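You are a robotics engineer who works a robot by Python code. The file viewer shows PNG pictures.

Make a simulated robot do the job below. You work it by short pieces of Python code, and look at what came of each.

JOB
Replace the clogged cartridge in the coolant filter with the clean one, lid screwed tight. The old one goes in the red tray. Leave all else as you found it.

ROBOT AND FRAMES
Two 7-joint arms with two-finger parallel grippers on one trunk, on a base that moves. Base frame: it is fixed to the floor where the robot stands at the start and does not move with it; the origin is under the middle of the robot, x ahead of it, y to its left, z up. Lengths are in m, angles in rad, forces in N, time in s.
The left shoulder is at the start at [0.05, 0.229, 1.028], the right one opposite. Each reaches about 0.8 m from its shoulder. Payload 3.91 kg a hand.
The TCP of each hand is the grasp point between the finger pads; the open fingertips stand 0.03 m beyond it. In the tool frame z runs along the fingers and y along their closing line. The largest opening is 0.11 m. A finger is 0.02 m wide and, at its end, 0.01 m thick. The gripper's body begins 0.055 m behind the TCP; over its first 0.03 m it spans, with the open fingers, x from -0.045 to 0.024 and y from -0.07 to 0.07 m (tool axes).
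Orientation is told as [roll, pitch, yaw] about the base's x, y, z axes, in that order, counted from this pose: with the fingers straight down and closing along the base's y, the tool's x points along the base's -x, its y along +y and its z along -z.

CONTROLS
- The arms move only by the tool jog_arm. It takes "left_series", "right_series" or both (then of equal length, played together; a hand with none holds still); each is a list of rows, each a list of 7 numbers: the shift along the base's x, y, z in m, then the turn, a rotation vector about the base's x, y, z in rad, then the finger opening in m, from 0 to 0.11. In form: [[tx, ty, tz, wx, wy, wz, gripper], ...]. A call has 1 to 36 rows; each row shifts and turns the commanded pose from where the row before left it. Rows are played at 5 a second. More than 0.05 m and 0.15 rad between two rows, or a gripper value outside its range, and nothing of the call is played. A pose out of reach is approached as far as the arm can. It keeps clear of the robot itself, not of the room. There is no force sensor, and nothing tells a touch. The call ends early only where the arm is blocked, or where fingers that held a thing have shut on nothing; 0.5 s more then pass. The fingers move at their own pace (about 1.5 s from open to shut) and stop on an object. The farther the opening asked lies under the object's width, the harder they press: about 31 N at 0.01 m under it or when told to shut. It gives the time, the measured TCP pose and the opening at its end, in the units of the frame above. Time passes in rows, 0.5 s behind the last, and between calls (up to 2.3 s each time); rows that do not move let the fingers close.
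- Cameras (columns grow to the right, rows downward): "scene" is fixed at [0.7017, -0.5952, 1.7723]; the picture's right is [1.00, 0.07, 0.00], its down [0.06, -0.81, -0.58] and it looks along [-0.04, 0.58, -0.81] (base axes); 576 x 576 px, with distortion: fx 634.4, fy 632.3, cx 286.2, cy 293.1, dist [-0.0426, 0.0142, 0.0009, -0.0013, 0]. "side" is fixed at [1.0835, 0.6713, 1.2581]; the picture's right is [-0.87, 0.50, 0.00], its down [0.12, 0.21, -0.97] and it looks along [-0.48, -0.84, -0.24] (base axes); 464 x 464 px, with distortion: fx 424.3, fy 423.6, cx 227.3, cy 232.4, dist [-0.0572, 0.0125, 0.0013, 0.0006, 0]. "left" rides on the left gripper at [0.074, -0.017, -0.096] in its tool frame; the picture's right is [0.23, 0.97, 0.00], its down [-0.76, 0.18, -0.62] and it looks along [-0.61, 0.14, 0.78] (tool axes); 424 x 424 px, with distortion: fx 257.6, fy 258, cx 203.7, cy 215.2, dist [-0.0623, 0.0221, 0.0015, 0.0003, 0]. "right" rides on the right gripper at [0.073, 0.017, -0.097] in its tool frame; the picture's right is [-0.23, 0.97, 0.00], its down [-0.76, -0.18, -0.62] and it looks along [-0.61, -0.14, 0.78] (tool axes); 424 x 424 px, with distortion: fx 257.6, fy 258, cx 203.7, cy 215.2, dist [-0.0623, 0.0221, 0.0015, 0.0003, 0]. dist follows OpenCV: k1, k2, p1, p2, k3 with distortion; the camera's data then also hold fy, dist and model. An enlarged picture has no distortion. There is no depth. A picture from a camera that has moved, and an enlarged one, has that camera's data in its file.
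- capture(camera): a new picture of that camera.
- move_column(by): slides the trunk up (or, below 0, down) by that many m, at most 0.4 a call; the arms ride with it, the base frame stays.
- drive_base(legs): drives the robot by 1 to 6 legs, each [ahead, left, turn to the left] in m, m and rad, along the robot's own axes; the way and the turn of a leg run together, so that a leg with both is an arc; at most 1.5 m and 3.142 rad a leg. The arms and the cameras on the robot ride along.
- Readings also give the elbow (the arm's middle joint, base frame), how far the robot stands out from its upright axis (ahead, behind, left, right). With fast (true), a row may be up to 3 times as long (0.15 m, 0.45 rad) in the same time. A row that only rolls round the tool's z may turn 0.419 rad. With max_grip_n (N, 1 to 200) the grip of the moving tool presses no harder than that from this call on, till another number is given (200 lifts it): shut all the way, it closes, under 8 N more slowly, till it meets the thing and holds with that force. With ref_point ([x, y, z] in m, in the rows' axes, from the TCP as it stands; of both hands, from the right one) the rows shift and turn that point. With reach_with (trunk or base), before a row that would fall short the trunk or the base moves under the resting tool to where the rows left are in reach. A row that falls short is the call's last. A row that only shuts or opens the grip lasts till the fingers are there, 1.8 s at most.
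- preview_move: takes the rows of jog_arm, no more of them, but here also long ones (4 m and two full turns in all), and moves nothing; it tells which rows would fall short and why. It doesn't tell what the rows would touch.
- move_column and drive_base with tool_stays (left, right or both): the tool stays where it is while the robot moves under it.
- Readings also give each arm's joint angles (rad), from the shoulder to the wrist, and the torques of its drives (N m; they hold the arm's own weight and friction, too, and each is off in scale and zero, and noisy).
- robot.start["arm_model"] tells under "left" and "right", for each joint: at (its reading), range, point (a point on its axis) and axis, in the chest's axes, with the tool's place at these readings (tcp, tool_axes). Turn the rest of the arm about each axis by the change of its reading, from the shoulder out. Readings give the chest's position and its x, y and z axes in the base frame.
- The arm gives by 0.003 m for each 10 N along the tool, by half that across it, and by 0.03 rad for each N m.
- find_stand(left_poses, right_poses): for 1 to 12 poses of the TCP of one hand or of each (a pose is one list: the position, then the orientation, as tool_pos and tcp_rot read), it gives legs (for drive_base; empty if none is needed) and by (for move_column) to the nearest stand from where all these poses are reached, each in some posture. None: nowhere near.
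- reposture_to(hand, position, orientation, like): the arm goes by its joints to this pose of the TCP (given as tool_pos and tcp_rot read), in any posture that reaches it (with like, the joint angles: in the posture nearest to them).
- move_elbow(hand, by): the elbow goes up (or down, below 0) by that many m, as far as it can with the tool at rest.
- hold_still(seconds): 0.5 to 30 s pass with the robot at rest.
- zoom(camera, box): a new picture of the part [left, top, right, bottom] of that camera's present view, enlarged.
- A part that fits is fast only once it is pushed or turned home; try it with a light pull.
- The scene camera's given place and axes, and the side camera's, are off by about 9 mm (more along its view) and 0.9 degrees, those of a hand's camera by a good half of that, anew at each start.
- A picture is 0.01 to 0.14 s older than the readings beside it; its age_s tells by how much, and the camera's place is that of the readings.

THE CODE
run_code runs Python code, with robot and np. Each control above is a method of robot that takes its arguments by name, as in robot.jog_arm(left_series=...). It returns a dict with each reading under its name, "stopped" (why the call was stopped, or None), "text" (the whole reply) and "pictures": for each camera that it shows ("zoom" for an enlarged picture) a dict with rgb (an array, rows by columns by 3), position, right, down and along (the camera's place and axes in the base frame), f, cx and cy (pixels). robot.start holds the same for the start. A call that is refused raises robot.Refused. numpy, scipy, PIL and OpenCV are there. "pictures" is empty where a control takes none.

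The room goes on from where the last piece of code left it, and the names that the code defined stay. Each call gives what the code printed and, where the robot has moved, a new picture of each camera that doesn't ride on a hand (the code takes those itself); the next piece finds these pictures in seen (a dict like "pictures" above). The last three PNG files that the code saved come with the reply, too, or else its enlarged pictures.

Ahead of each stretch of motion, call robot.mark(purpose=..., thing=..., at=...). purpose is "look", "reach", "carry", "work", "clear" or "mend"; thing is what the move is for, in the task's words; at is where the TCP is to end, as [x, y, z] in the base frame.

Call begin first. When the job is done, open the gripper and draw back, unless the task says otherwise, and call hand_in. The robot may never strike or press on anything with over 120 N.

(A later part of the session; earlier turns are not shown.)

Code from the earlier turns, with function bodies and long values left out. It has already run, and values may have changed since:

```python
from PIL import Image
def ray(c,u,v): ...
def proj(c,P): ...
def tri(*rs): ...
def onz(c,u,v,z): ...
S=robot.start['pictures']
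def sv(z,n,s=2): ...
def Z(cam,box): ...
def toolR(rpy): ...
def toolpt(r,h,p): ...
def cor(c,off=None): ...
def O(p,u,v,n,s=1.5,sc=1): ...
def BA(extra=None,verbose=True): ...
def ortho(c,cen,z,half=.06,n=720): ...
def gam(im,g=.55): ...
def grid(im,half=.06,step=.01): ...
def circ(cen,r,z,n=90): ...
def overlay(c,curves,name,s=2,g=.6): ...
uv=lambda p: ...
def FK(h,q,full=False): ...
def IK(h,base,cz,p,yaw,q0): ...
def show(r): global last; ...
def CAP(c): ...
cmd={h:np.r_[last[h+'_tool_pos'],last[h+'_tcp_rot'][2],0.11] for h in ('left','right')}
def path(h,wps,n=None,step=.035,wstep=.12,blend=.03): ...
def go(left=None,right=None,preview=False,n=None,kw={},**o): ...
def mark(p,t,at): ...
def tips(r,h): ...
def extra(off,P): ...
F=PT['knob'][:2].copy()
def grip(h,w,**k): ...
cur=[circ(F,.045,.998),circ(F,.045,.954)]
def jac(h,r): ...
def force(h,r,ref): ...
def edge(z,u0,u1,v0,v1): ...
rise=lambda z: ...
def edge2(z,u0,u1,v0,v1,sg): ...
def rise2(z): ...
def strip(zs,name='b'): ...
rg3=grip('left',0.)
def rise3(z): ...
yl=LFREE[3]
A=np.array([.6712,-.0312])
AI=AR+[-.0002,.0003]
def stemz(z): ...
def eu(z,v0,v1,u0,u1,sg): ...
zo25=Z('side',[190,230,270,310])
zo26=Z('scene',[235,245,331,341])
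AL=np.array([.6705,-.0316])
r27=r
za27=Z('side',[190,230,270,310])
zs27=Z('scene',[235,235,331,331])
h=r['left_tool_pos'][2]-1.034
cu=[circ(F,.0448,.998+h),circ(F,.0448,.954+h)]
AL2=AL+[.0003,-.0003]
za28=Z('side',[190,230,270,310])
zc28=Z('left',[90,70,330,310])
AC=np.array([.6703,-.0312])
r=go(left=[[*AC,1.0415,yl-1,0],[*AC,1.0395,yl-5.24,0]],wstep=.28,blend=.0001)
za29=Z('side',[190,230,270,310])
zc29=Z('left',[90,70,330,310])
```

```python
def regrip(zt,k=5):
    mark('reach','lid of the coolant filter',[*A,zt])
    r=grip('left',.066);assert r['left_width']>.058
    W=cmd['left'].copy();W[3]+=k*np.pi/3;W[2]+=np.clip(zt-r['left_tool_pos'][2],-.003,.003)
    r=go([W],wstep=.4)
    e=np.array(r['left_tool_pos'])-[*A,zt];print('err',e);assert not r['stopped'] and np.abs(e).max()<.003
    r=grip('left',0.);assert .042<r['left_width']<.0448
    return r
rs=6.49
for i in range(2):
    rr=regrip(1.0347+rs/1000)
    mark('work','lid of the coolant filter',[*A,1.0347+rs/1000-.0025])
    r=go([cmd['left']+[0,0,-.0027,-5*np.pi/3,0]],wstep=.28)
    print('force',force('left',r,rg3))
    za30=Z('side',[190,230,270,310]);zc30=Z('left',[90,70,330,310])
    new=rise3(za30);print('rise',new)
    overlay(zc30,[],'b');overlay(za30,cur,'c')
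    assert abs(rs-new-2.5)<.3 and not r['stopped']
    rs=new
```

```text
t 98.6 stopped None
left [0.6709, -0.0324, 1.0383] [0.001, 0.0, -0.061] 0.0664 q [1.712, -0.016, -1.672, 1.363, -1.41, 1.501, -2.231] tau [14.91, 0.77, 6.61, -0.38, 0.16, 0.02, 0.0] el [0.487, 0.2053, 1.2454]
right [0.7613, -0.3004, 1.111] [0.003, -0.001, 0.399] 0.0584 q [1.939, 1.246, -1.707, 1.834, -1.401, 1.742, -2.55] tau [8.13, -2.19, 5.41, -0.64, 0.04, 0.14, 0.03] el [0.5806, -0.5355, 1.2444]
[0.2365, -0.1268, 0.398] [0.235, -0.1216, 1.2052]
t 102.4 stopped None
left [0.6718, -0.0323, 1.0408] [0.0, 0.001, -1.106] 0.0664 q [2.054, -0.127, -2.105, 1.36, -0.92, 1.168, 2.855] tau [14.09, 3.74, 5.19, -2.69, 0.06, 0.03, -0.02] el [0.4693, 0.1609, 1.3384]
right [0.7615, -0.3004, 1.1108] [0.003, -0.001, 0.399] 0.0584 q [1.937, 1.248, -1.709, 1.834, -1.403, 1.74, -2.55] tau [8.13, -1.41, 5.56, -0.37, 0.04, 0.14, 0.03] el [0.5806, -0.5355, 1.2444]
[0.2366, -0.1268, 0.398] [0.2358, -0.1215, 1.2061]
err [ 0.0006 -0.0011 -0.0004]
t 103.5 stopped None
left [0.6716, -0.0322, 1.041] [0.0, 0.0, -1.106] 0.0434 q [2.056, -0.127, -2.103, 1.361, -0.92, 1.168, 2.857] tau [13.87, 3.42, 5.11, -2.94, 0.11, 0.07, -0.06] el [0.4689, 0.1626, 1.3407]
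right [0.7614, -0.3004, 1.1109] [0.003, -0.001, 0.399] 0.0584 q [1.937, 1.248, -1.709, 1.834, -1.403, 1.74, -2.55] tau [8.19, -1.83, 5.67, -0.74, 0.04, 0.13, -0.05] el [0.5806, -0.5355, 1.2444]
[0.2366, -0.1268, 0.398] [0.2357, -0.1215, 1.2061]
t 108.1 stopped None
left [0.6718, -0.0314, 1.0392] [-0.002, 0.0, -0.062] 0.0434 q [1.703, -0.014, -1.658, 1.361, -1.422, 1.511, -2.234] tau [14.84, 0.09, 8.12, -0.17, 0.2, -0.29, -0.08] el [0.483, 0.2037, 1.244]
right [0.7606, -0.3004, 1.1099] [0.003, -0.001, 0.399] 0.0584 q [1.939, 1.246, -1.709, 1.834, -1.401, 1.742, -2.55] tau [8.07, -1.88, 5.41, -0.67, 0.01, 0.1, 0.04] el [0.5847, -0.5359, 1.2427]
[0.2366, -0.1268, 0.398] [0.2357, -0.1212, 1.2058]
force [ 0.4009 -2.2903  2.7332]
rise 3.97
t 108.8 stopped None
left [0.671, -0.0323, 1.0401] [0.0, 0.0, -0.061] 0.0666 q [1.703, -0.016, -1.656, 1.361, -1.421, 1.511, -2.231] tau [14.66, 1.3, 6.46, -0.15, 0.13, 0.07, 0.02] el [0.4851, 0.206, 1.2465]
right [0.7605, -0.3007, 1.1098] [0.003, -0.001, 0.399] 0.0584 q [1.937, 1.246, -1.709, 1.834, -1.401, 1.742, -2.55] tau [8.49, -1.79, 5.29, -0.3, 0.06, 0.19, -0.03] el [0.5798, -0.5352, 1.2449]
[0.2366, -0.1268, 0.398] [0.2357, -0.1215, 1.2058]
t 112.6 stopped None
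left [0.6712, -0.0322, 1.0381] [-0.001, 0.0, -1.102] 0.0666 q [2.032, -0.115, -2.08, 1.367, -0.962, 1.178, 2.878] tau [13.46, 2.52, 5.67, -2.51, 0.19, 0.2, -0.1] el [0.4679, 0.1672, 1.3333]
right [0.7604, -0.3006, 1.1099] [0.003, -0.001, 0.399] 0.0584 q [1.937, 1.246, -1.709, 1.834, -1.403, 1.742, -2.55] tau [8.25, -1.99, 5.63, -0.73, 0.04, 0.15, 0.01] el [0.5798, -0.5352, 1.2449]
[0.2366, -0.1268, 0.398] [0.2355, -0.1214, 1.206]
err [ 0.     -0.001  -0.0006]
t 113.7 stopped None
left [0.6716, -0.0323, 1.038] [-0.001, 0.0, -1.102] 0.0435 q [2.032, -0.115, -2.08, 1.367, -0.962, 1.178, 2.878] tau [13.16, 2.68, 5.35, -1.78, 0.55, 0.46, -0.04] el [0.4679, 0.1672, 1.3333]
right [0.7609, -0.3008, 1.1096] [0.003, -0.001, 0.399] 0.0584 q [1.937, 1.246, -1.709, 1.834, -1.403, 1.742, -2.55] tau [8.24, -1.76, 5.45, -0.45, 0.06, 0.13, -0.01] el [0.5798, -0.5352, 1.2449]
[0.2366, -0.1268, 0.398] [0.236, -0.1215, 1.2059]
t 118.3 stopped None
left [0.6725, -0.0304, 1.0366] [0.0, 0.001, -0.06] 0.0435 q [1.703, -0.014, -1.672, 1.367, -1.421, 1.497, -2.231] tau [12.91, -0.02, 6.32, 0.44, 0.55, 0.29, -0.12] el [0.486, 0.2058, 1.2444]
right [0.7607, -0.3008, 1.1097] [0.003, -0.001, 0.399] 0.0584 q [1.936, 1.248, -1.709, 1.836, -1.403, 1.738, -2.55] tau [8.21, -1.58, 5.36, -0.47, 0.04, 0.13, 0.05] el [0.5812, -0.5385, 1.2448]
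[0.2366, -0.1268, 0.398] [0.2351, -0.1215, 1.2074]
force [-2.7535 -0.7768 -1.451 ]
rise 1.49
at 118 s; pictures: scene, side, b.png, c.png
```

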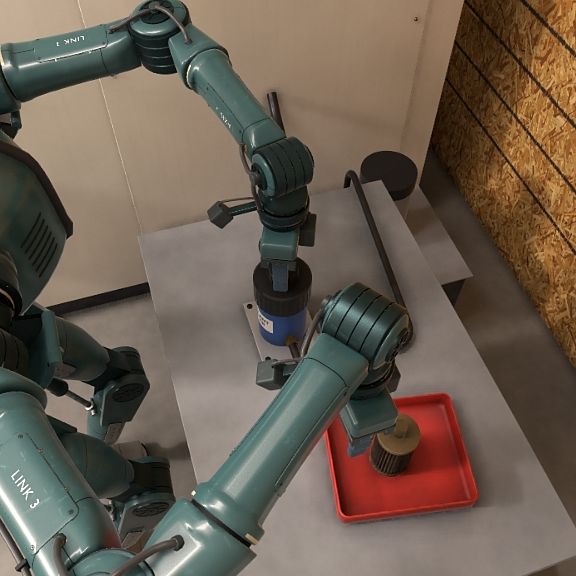

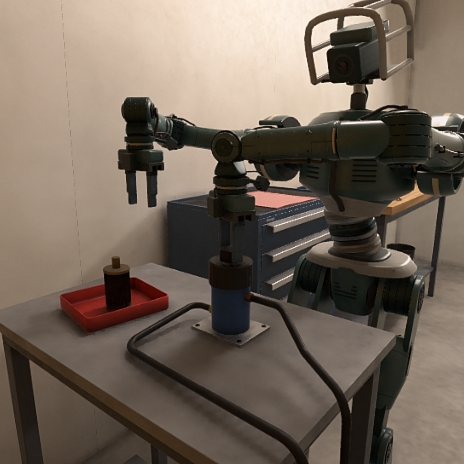

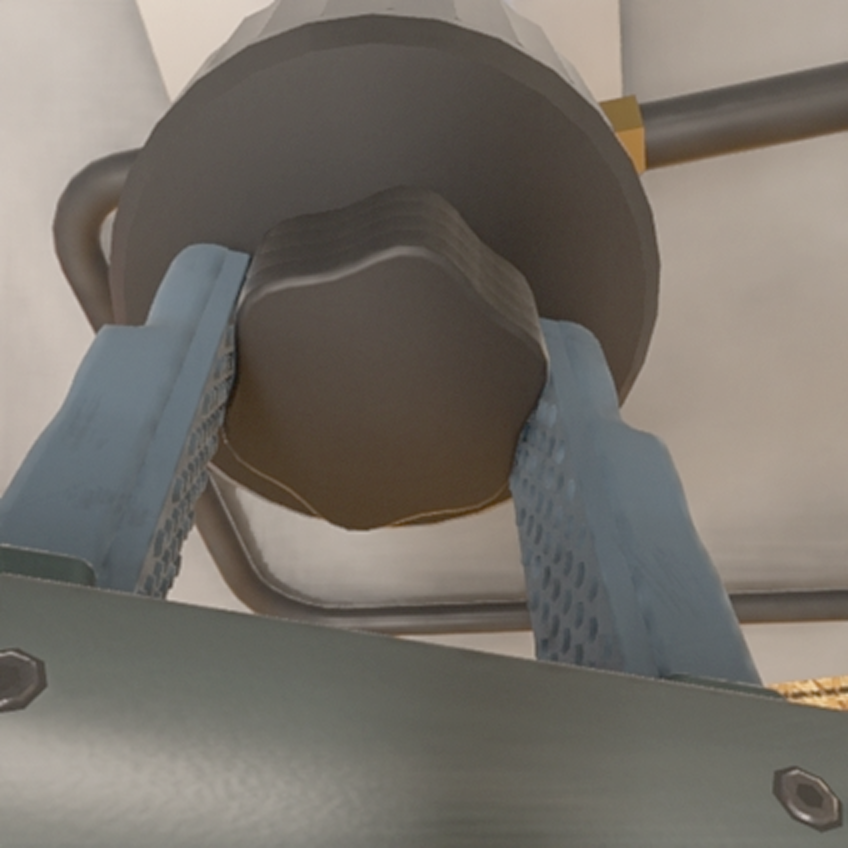

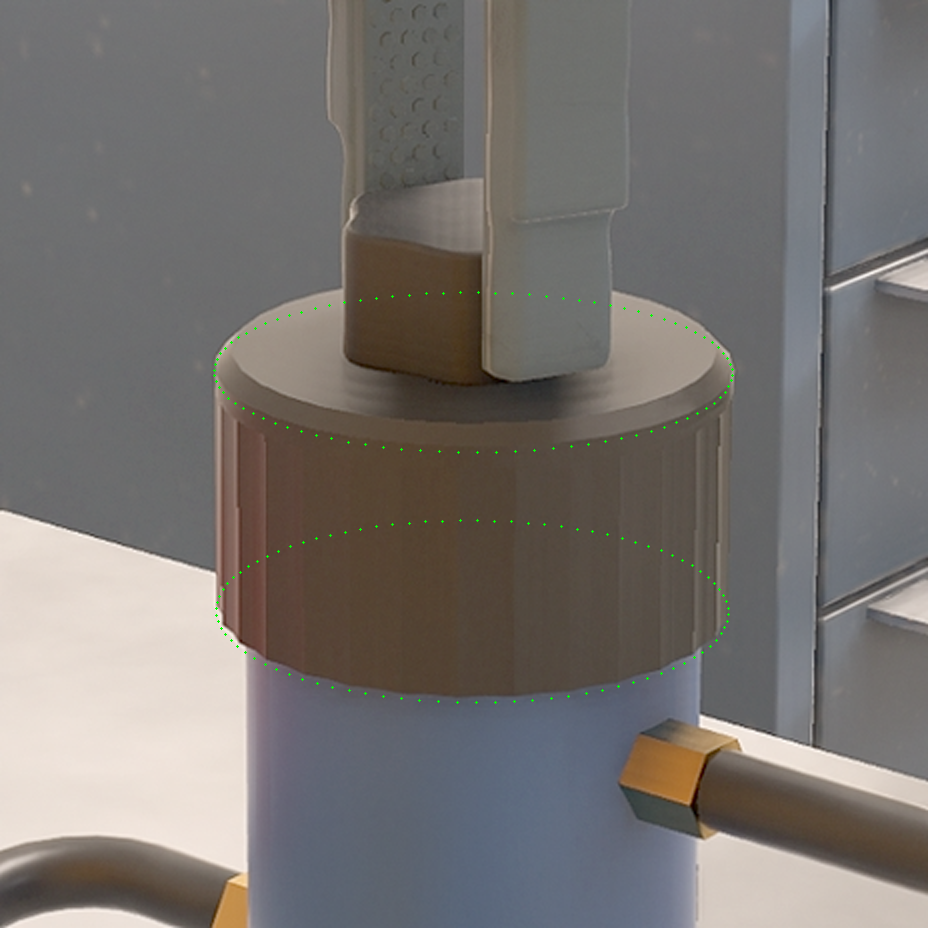

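```python
rr=regrip(1.036,3);GT=cmd['left'].copy();zc31=Z('left',[90,70,330,310])
mark('work','lid of the coolant filter',[*A,1.0345])
r=go([GT+[0,0,-.0016,-3.1,0]],wstep=.24)
def stat(r):
    z=Z('side',[190,230,270,310])
    print('== turned',round(GT[3]-cmd['left'][3],3),'lag',round(r['left_tcp_rot'][2]-cmd['left'][3],3),'tau7',r['left_joint torques'][6],'w',r['left_width'],'rise',rise3(z));return z
z=stat(r)
for i in range(3):
    if abs(r['left_joint torques'][6])>.9 or r['stopped'] or r['left_width']>.0445: break
    r=go([cmd['left']+[0,0,0,-.07,0]],n=1);z=stat(r)
zc32=Z('left',[90,70,330,310])
overlay(zc31,[],'a');overlay(zc32,[],'b');overlay(z,cur,'c')
```

```text
t 119.0 stopped None
left [0.6703, -0.0312, 1.0348] [0.001, 0.001, -0.063] 0.0665 q [1.702, -0.012, -1.674, 1.37, -1.422, 1.496, -2.229] tau [14.56, 1.43, 6.59, -0.36, 0.14, 0.08, 0.02] el [0.486, 0.2058, 1.2444]
right [0.7605, -0.3008, 1.1099] [0.003, -0.001, 0.399] 0.0584 q [1.936, 1.248, -1.709, 1.836, -1.403, 1.738, -2.55] tau [8.05, -2.4, 5.42, -0.55, 0.08, 0.15, 0.01] el [0.5812, -0.5385, 1.2448]
[0.2365, -0.1268, 0.398] [0.2348, -0.1215, 1.2073]
t 121.4 stopped None
left [0.6716, -0.0328, 1.037] [0.003, -0.001, 3.084] 0.0665 q [1.857, -0.044, -1.857, 1.365, -1.218, 1.347, 0.873] tau [14.06, 2.3, 6.08, -1.22, -0.01, 0.05, -0.09] el [0.4819, 0.1948, 1.2875]
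right [0.7606, -0.3007, 1.1098] [0.003, -0.001, 0.399] 0.0584 q [1.937, 1.246, -1.709, 1.834, -1.403, 1.74, -2.55] tau [8.13, -1.86, 5.65, -0.35, 0.04, 0.15, 0.04] el [0.5817, -0.5384, 1.246]
[0.2366, -0.1268, 0.398] [0.2359, -0.1216, 1.2065]
err [ 0.0004 -0.0016  0.001 ]
t 122.6 stopped None
left [0.6712, -0.0314, 1.038] [0.001, -0.001, 3.084] 0.0434 q [1.855, -0.044, -1.859, 1.365, -1.22, 1.349, 0.873] tau [14.25, 1.03, 6.86, -1.28, 0.31, -0.44, 0.02] el [0.4819, 0.1948, 1.2875]
right [0.7605, -0.3004, 1.11] [0.003, -0.001, 0.399] 0.0584 q [1.937, 1.246, -1.709, 1.834, -1.403, 1.74, -2.55] tau [8.35, -1.77, 5.45, -0.23, 0.06, 0.14, 0.04] el [0.5817, -0.5384, 1.246]
[0.2366, -0.1268, 0.398] [0.2358, -0.1213, 1.2065]
t 126.0 stopped None
left [0.6715, -0.0326, 1.0354] [0.002, -0.001, -0.005] 0.0434 q [1.709, -0.016, -1.676, 1.367, -1.417, 1.496, -2.175] tau [14.55, -0.75, 7.98, 0.59, 0.58, 0.07, -0.47] el [0.488, 0.2055, 1.2452]
right [0.7609, -0.3004, 1.1096] [0.003, -0.001, 0.399] 0.0584 q [1.937, 1.246, -1.709, 1.834, -1.403, 1.74, -2.55] tau [8.03, -1.89, 5.62, -0.7, 0.01, 0.17, -0.02] el [0.5827, -0.5369, 1.2463]
[0.2366, -0.1268, 0.398] [0.2363, -0.1213, 1.2065]
== turned 3.1 lag 0.01 tau7 -0.47 w 0.0434 rise 0.06
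t 126.5 stopped None
left [0.6714, -0.0327, 1.0353] [0.0, -0.003, -0.072] 0.0434 q [1.705, -0.016, -1.672, 1.367, -1.421, 1.497, -2.239] tau [13.86, -0.75, 7.46, 0.75, 0.62, -0.09, -0.62] el [0.4832, 0.2034, 1.2468]
right [0.7607, -0.3004, 1.1099] [0.003, -0.001, 0.399] 0.0584 q [1.937, 1.246, -1.709, 1.834, -1.403, 1.74, -2.55] tau [8.12, -1.92, 5.24, -0.4, 0.02, 0.1, -0.01] el [0.5827, -0.5369, 1.2463]
[0.2366, -0.1268, 0.398] [0.236, -0.1213, 1.2066]
== turned 3.17 lag 0.013 tau7 -0.62 w 0.0434 rise 0.0
t 127.1 stopped None
left [0.6707, -0.0313, 1.0358] [0.002, -0.001, -0.113] 0.0439 q [1.703, -0.014, -1.67, 1.368, -1.422, 1.501, -2.279] tau [14.85, -0.92, 7.7, 1.25, 0.13, -0.43, -1.32] el [0.4885, 0.2073, 1.2454]
right [0.7603, -0.3004, 1.11] [0.003, -0.001, 0.399] 0.0584 q [1.937, 1.246, -1.709, 1.834, -1.403, 1.74, -2.55] tau [7.98, -1.94, 5.3, -0.54, 0.06, 0.13, 0.01] el [0.5827, -0.5369, 1.2463]
[0.2365, -0.1268, 0.398] [0.2356, -0.1213, 1.2066]
== turned 3.24 lag 0.042 tau7 -1.32 w 0.0439 rise -0.0
at 127 s; pictures: scene, side, a.png, b.png, c.png
```

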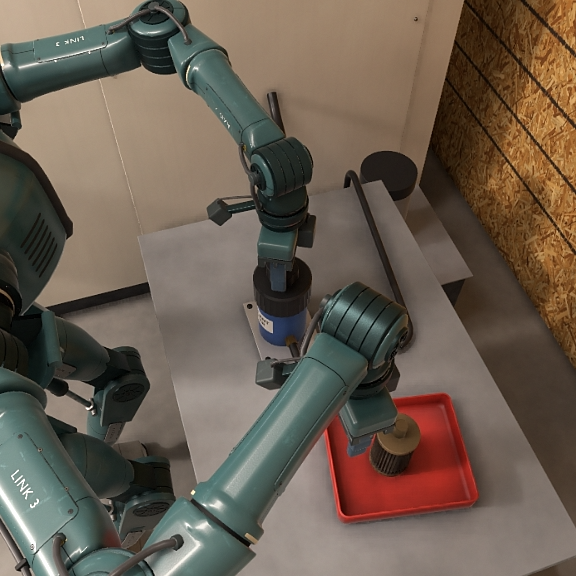

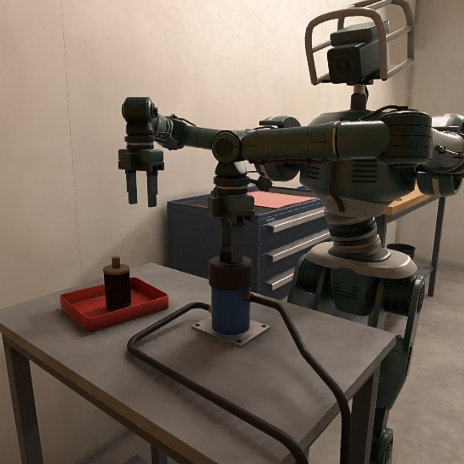

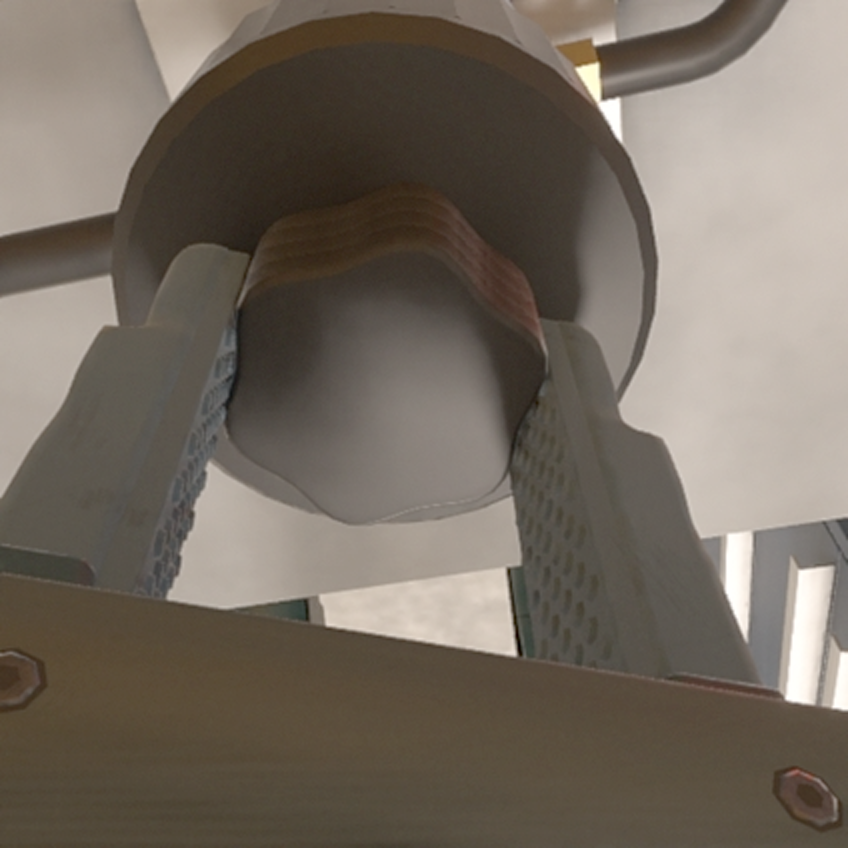

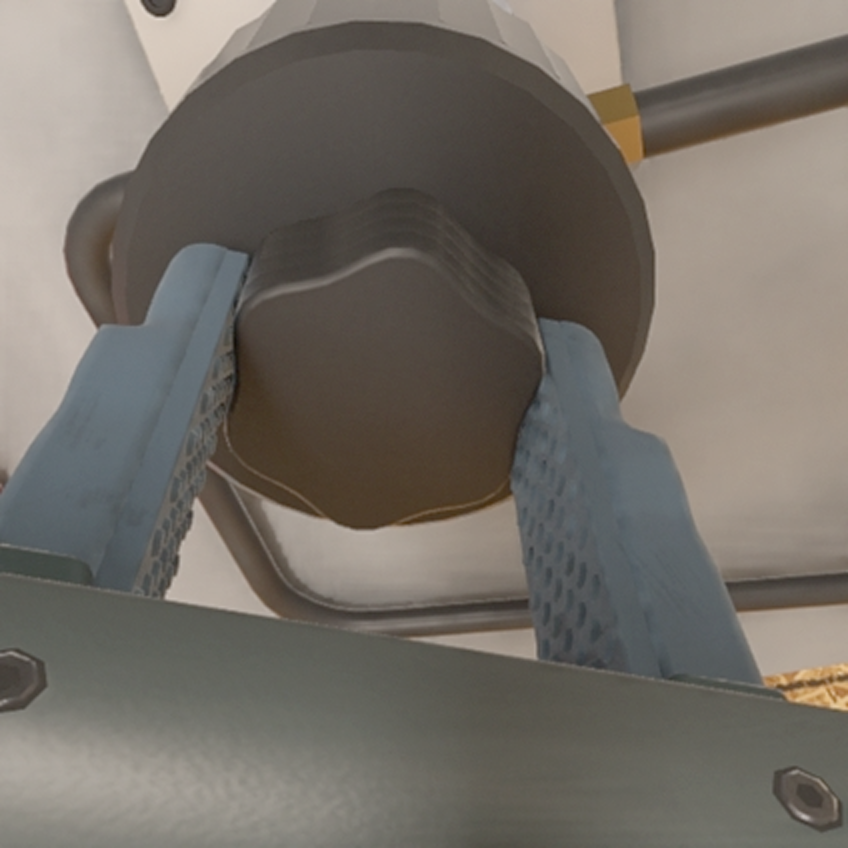

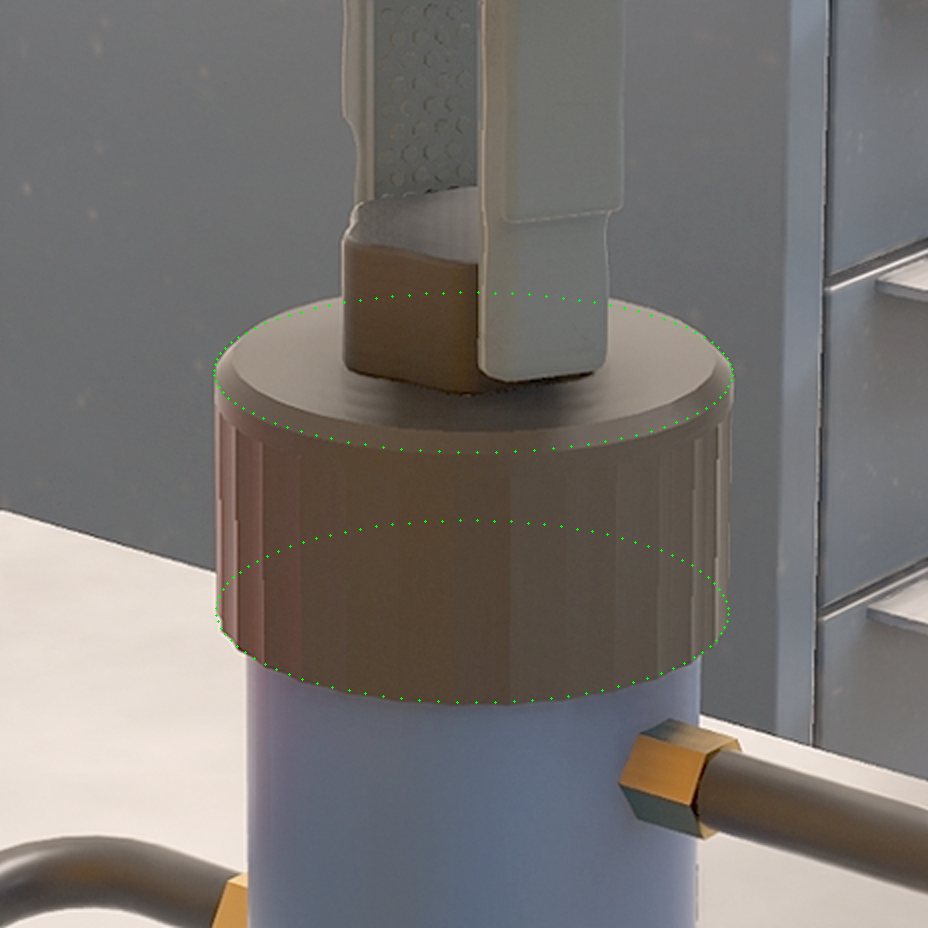

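```python
mark('clear','lid of the coolant filter',[.59,.17,1.15])
r=grip('left',.07);assert r['left_width']>.06
c=cmd['left'].copy()
r=go([[c[0],c[1],1.11,c[3],.07],[.59,.17,1.15,.2,.09]],step=.033)
zf1=Z('side',[190,230,270,310]);print('rise',rise3(zf1))
zf2=Z('scene',[220,220,500,540]);zf3=Z('side',[40,200,290,400])
sv(zf2,'a');sv(zf3,'b')
now=CAP('scene');Image.fromarray(((now['rgb'].astype(int)+S['scene']['rgb'])//2).astype(np.uint8)).save('c.png')
```

```text
t 127.8 stopped None
left [0.671, -0.0325, 1.0359] [0.002, -0.002, -0.159] 0.0699 q [1.703, -0.016, -1.669, 1.368, -1.422, 1.501, -2.323] tau [14.05, 1.49, 6.61, -0.23, 0.1, 0.1, -0.07] el [0.4888, 0.2028, 1.2434]
right [0.7605, -0.3008, 1.1098] [0.003, -0.001, 0.399] 0.0584 q [1.937, 1.246, -1.709, 1.834, -1.403, 1.74, -2.55] tau [8.06, -1.81, 5.36, -0.55, 0.07, 0.15, 0.02] el [0.5836, -0.5363, 1.2484]
[0.2366, -0.1268, 0.398] [0.2359, -0.1216, 1.2065]
t 130.5 stopped None
left [0.5904, 0.1698, 1.1503] [-0.002, -0.004, 0.19] 0.09 q [1.894, 0.625, -1.553, 1.742, -1.276, 1.721, -2.203] tau [12.79, -0.14, 6.31, -0.58, 0.02, 0.02, 0.0] el [0.3631, 0.3544, 1.2889]
right [0.7605, -0.3008, 1.1098] [0.003, -0.001, 0.399] 0.0584 q [1.939, 1.246, -1.707, 1.834, -1.401, 1.744, -2.55] tau [7.82, -2.27, 5.63, -0.5, 0.02, 0.1, 0.02] el [0.5842, -0.5366, 1.2458]
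[0.2366, -0.1268, 0.398] [0.2365, -0.1211, 1.2055]
rise -0.0
at 130 s; pictures: scene, side, a.png, b.png, c.png
```

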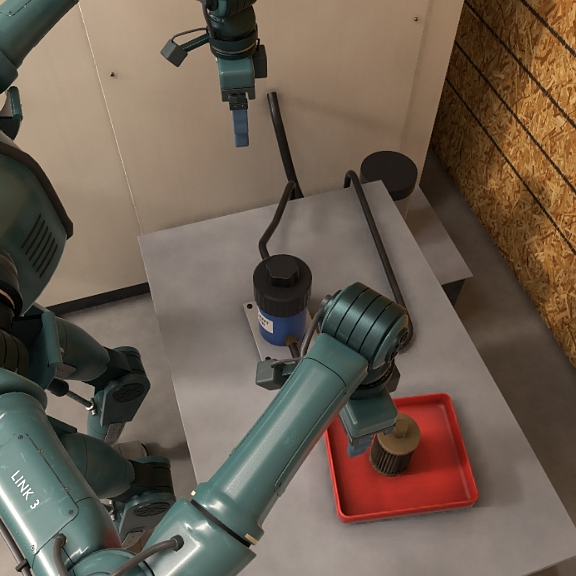

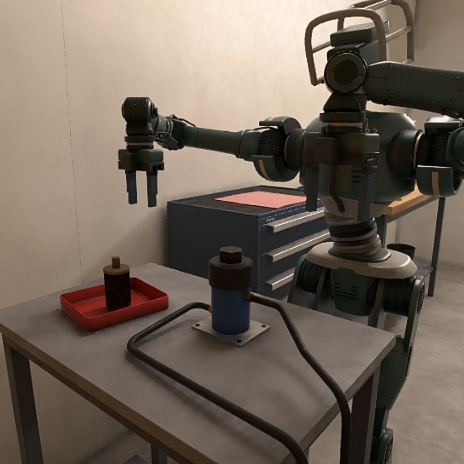

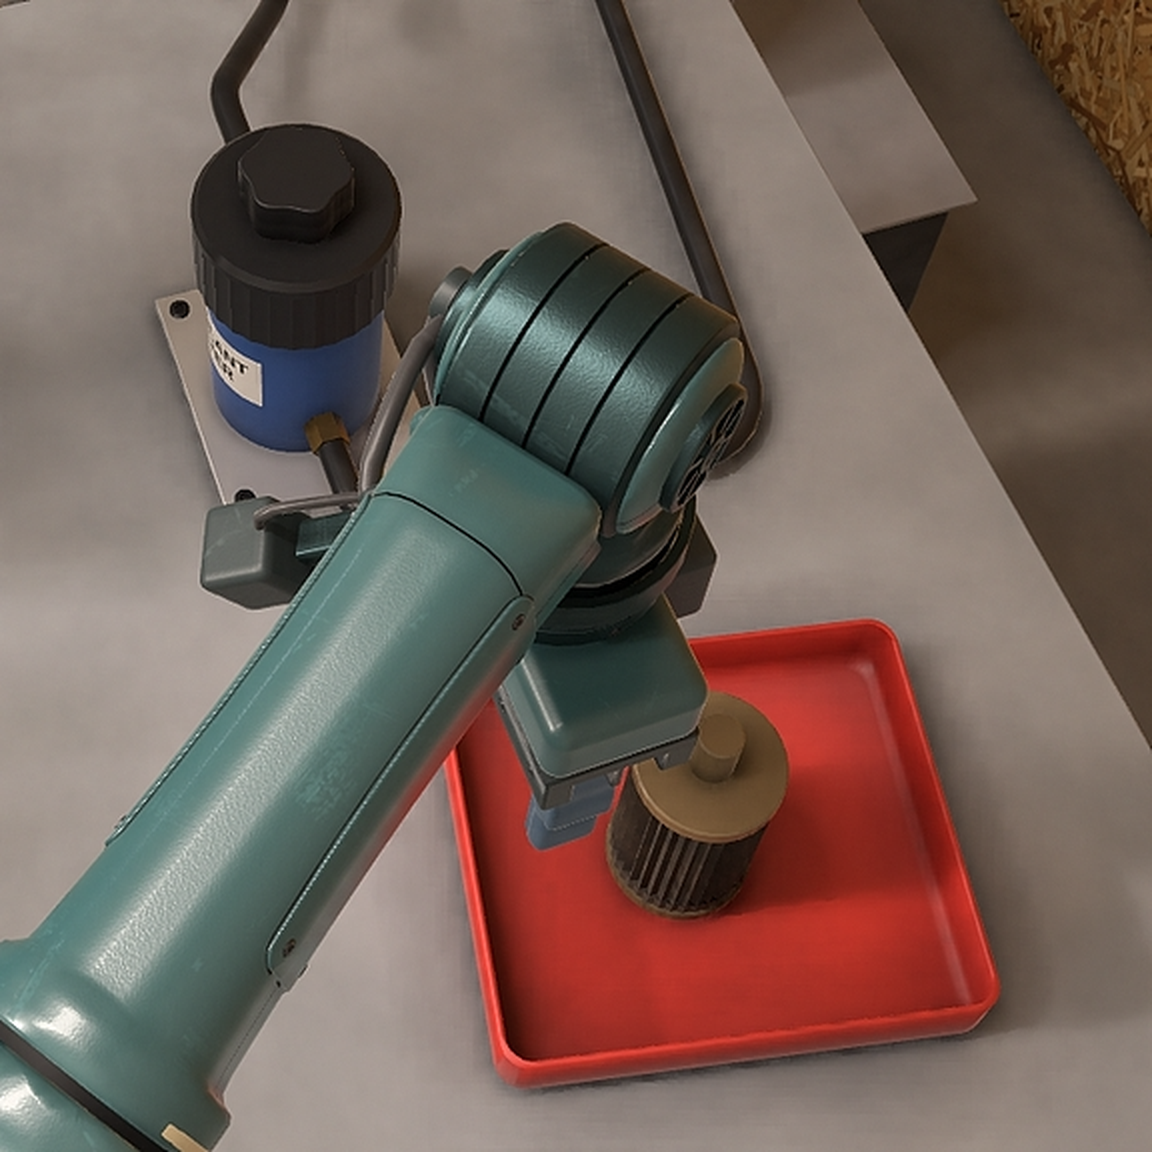

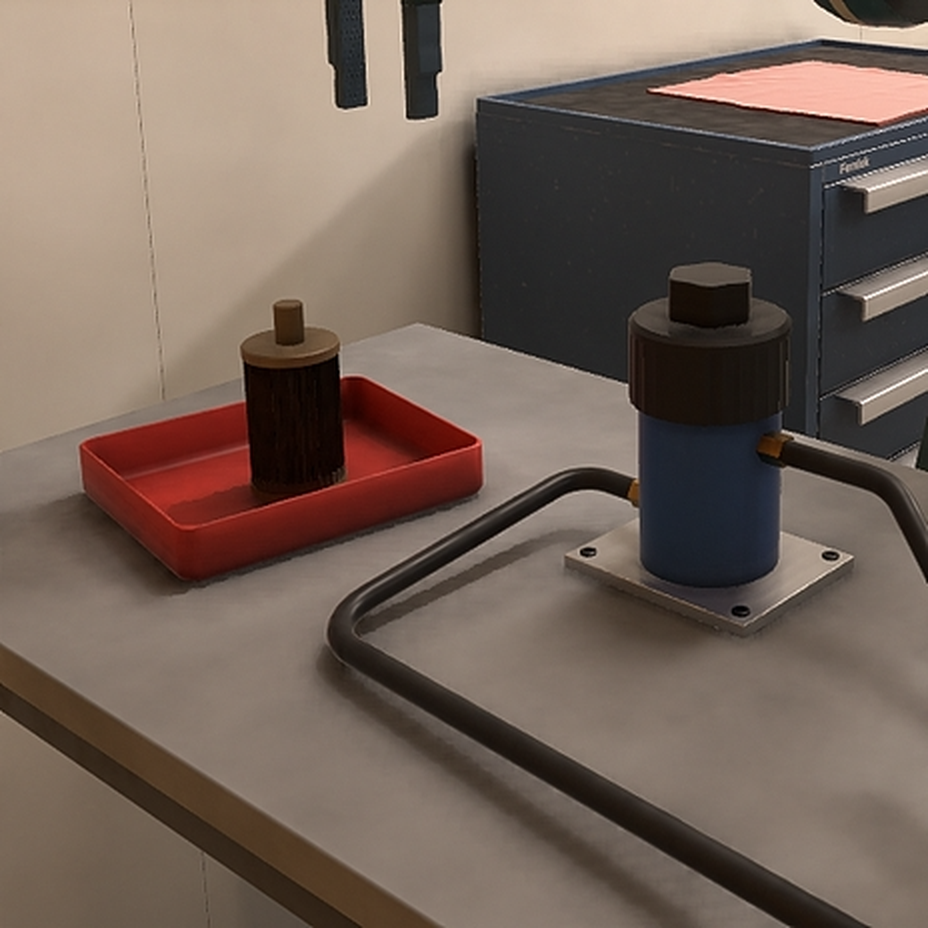

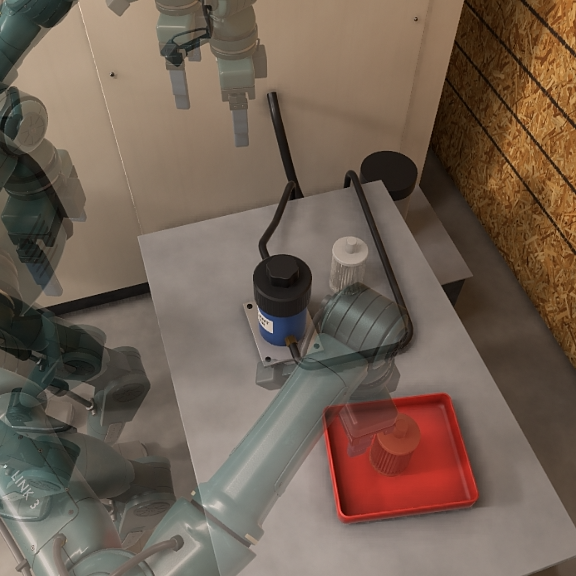

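Request:
hand_in()

```text
Handed in.
```

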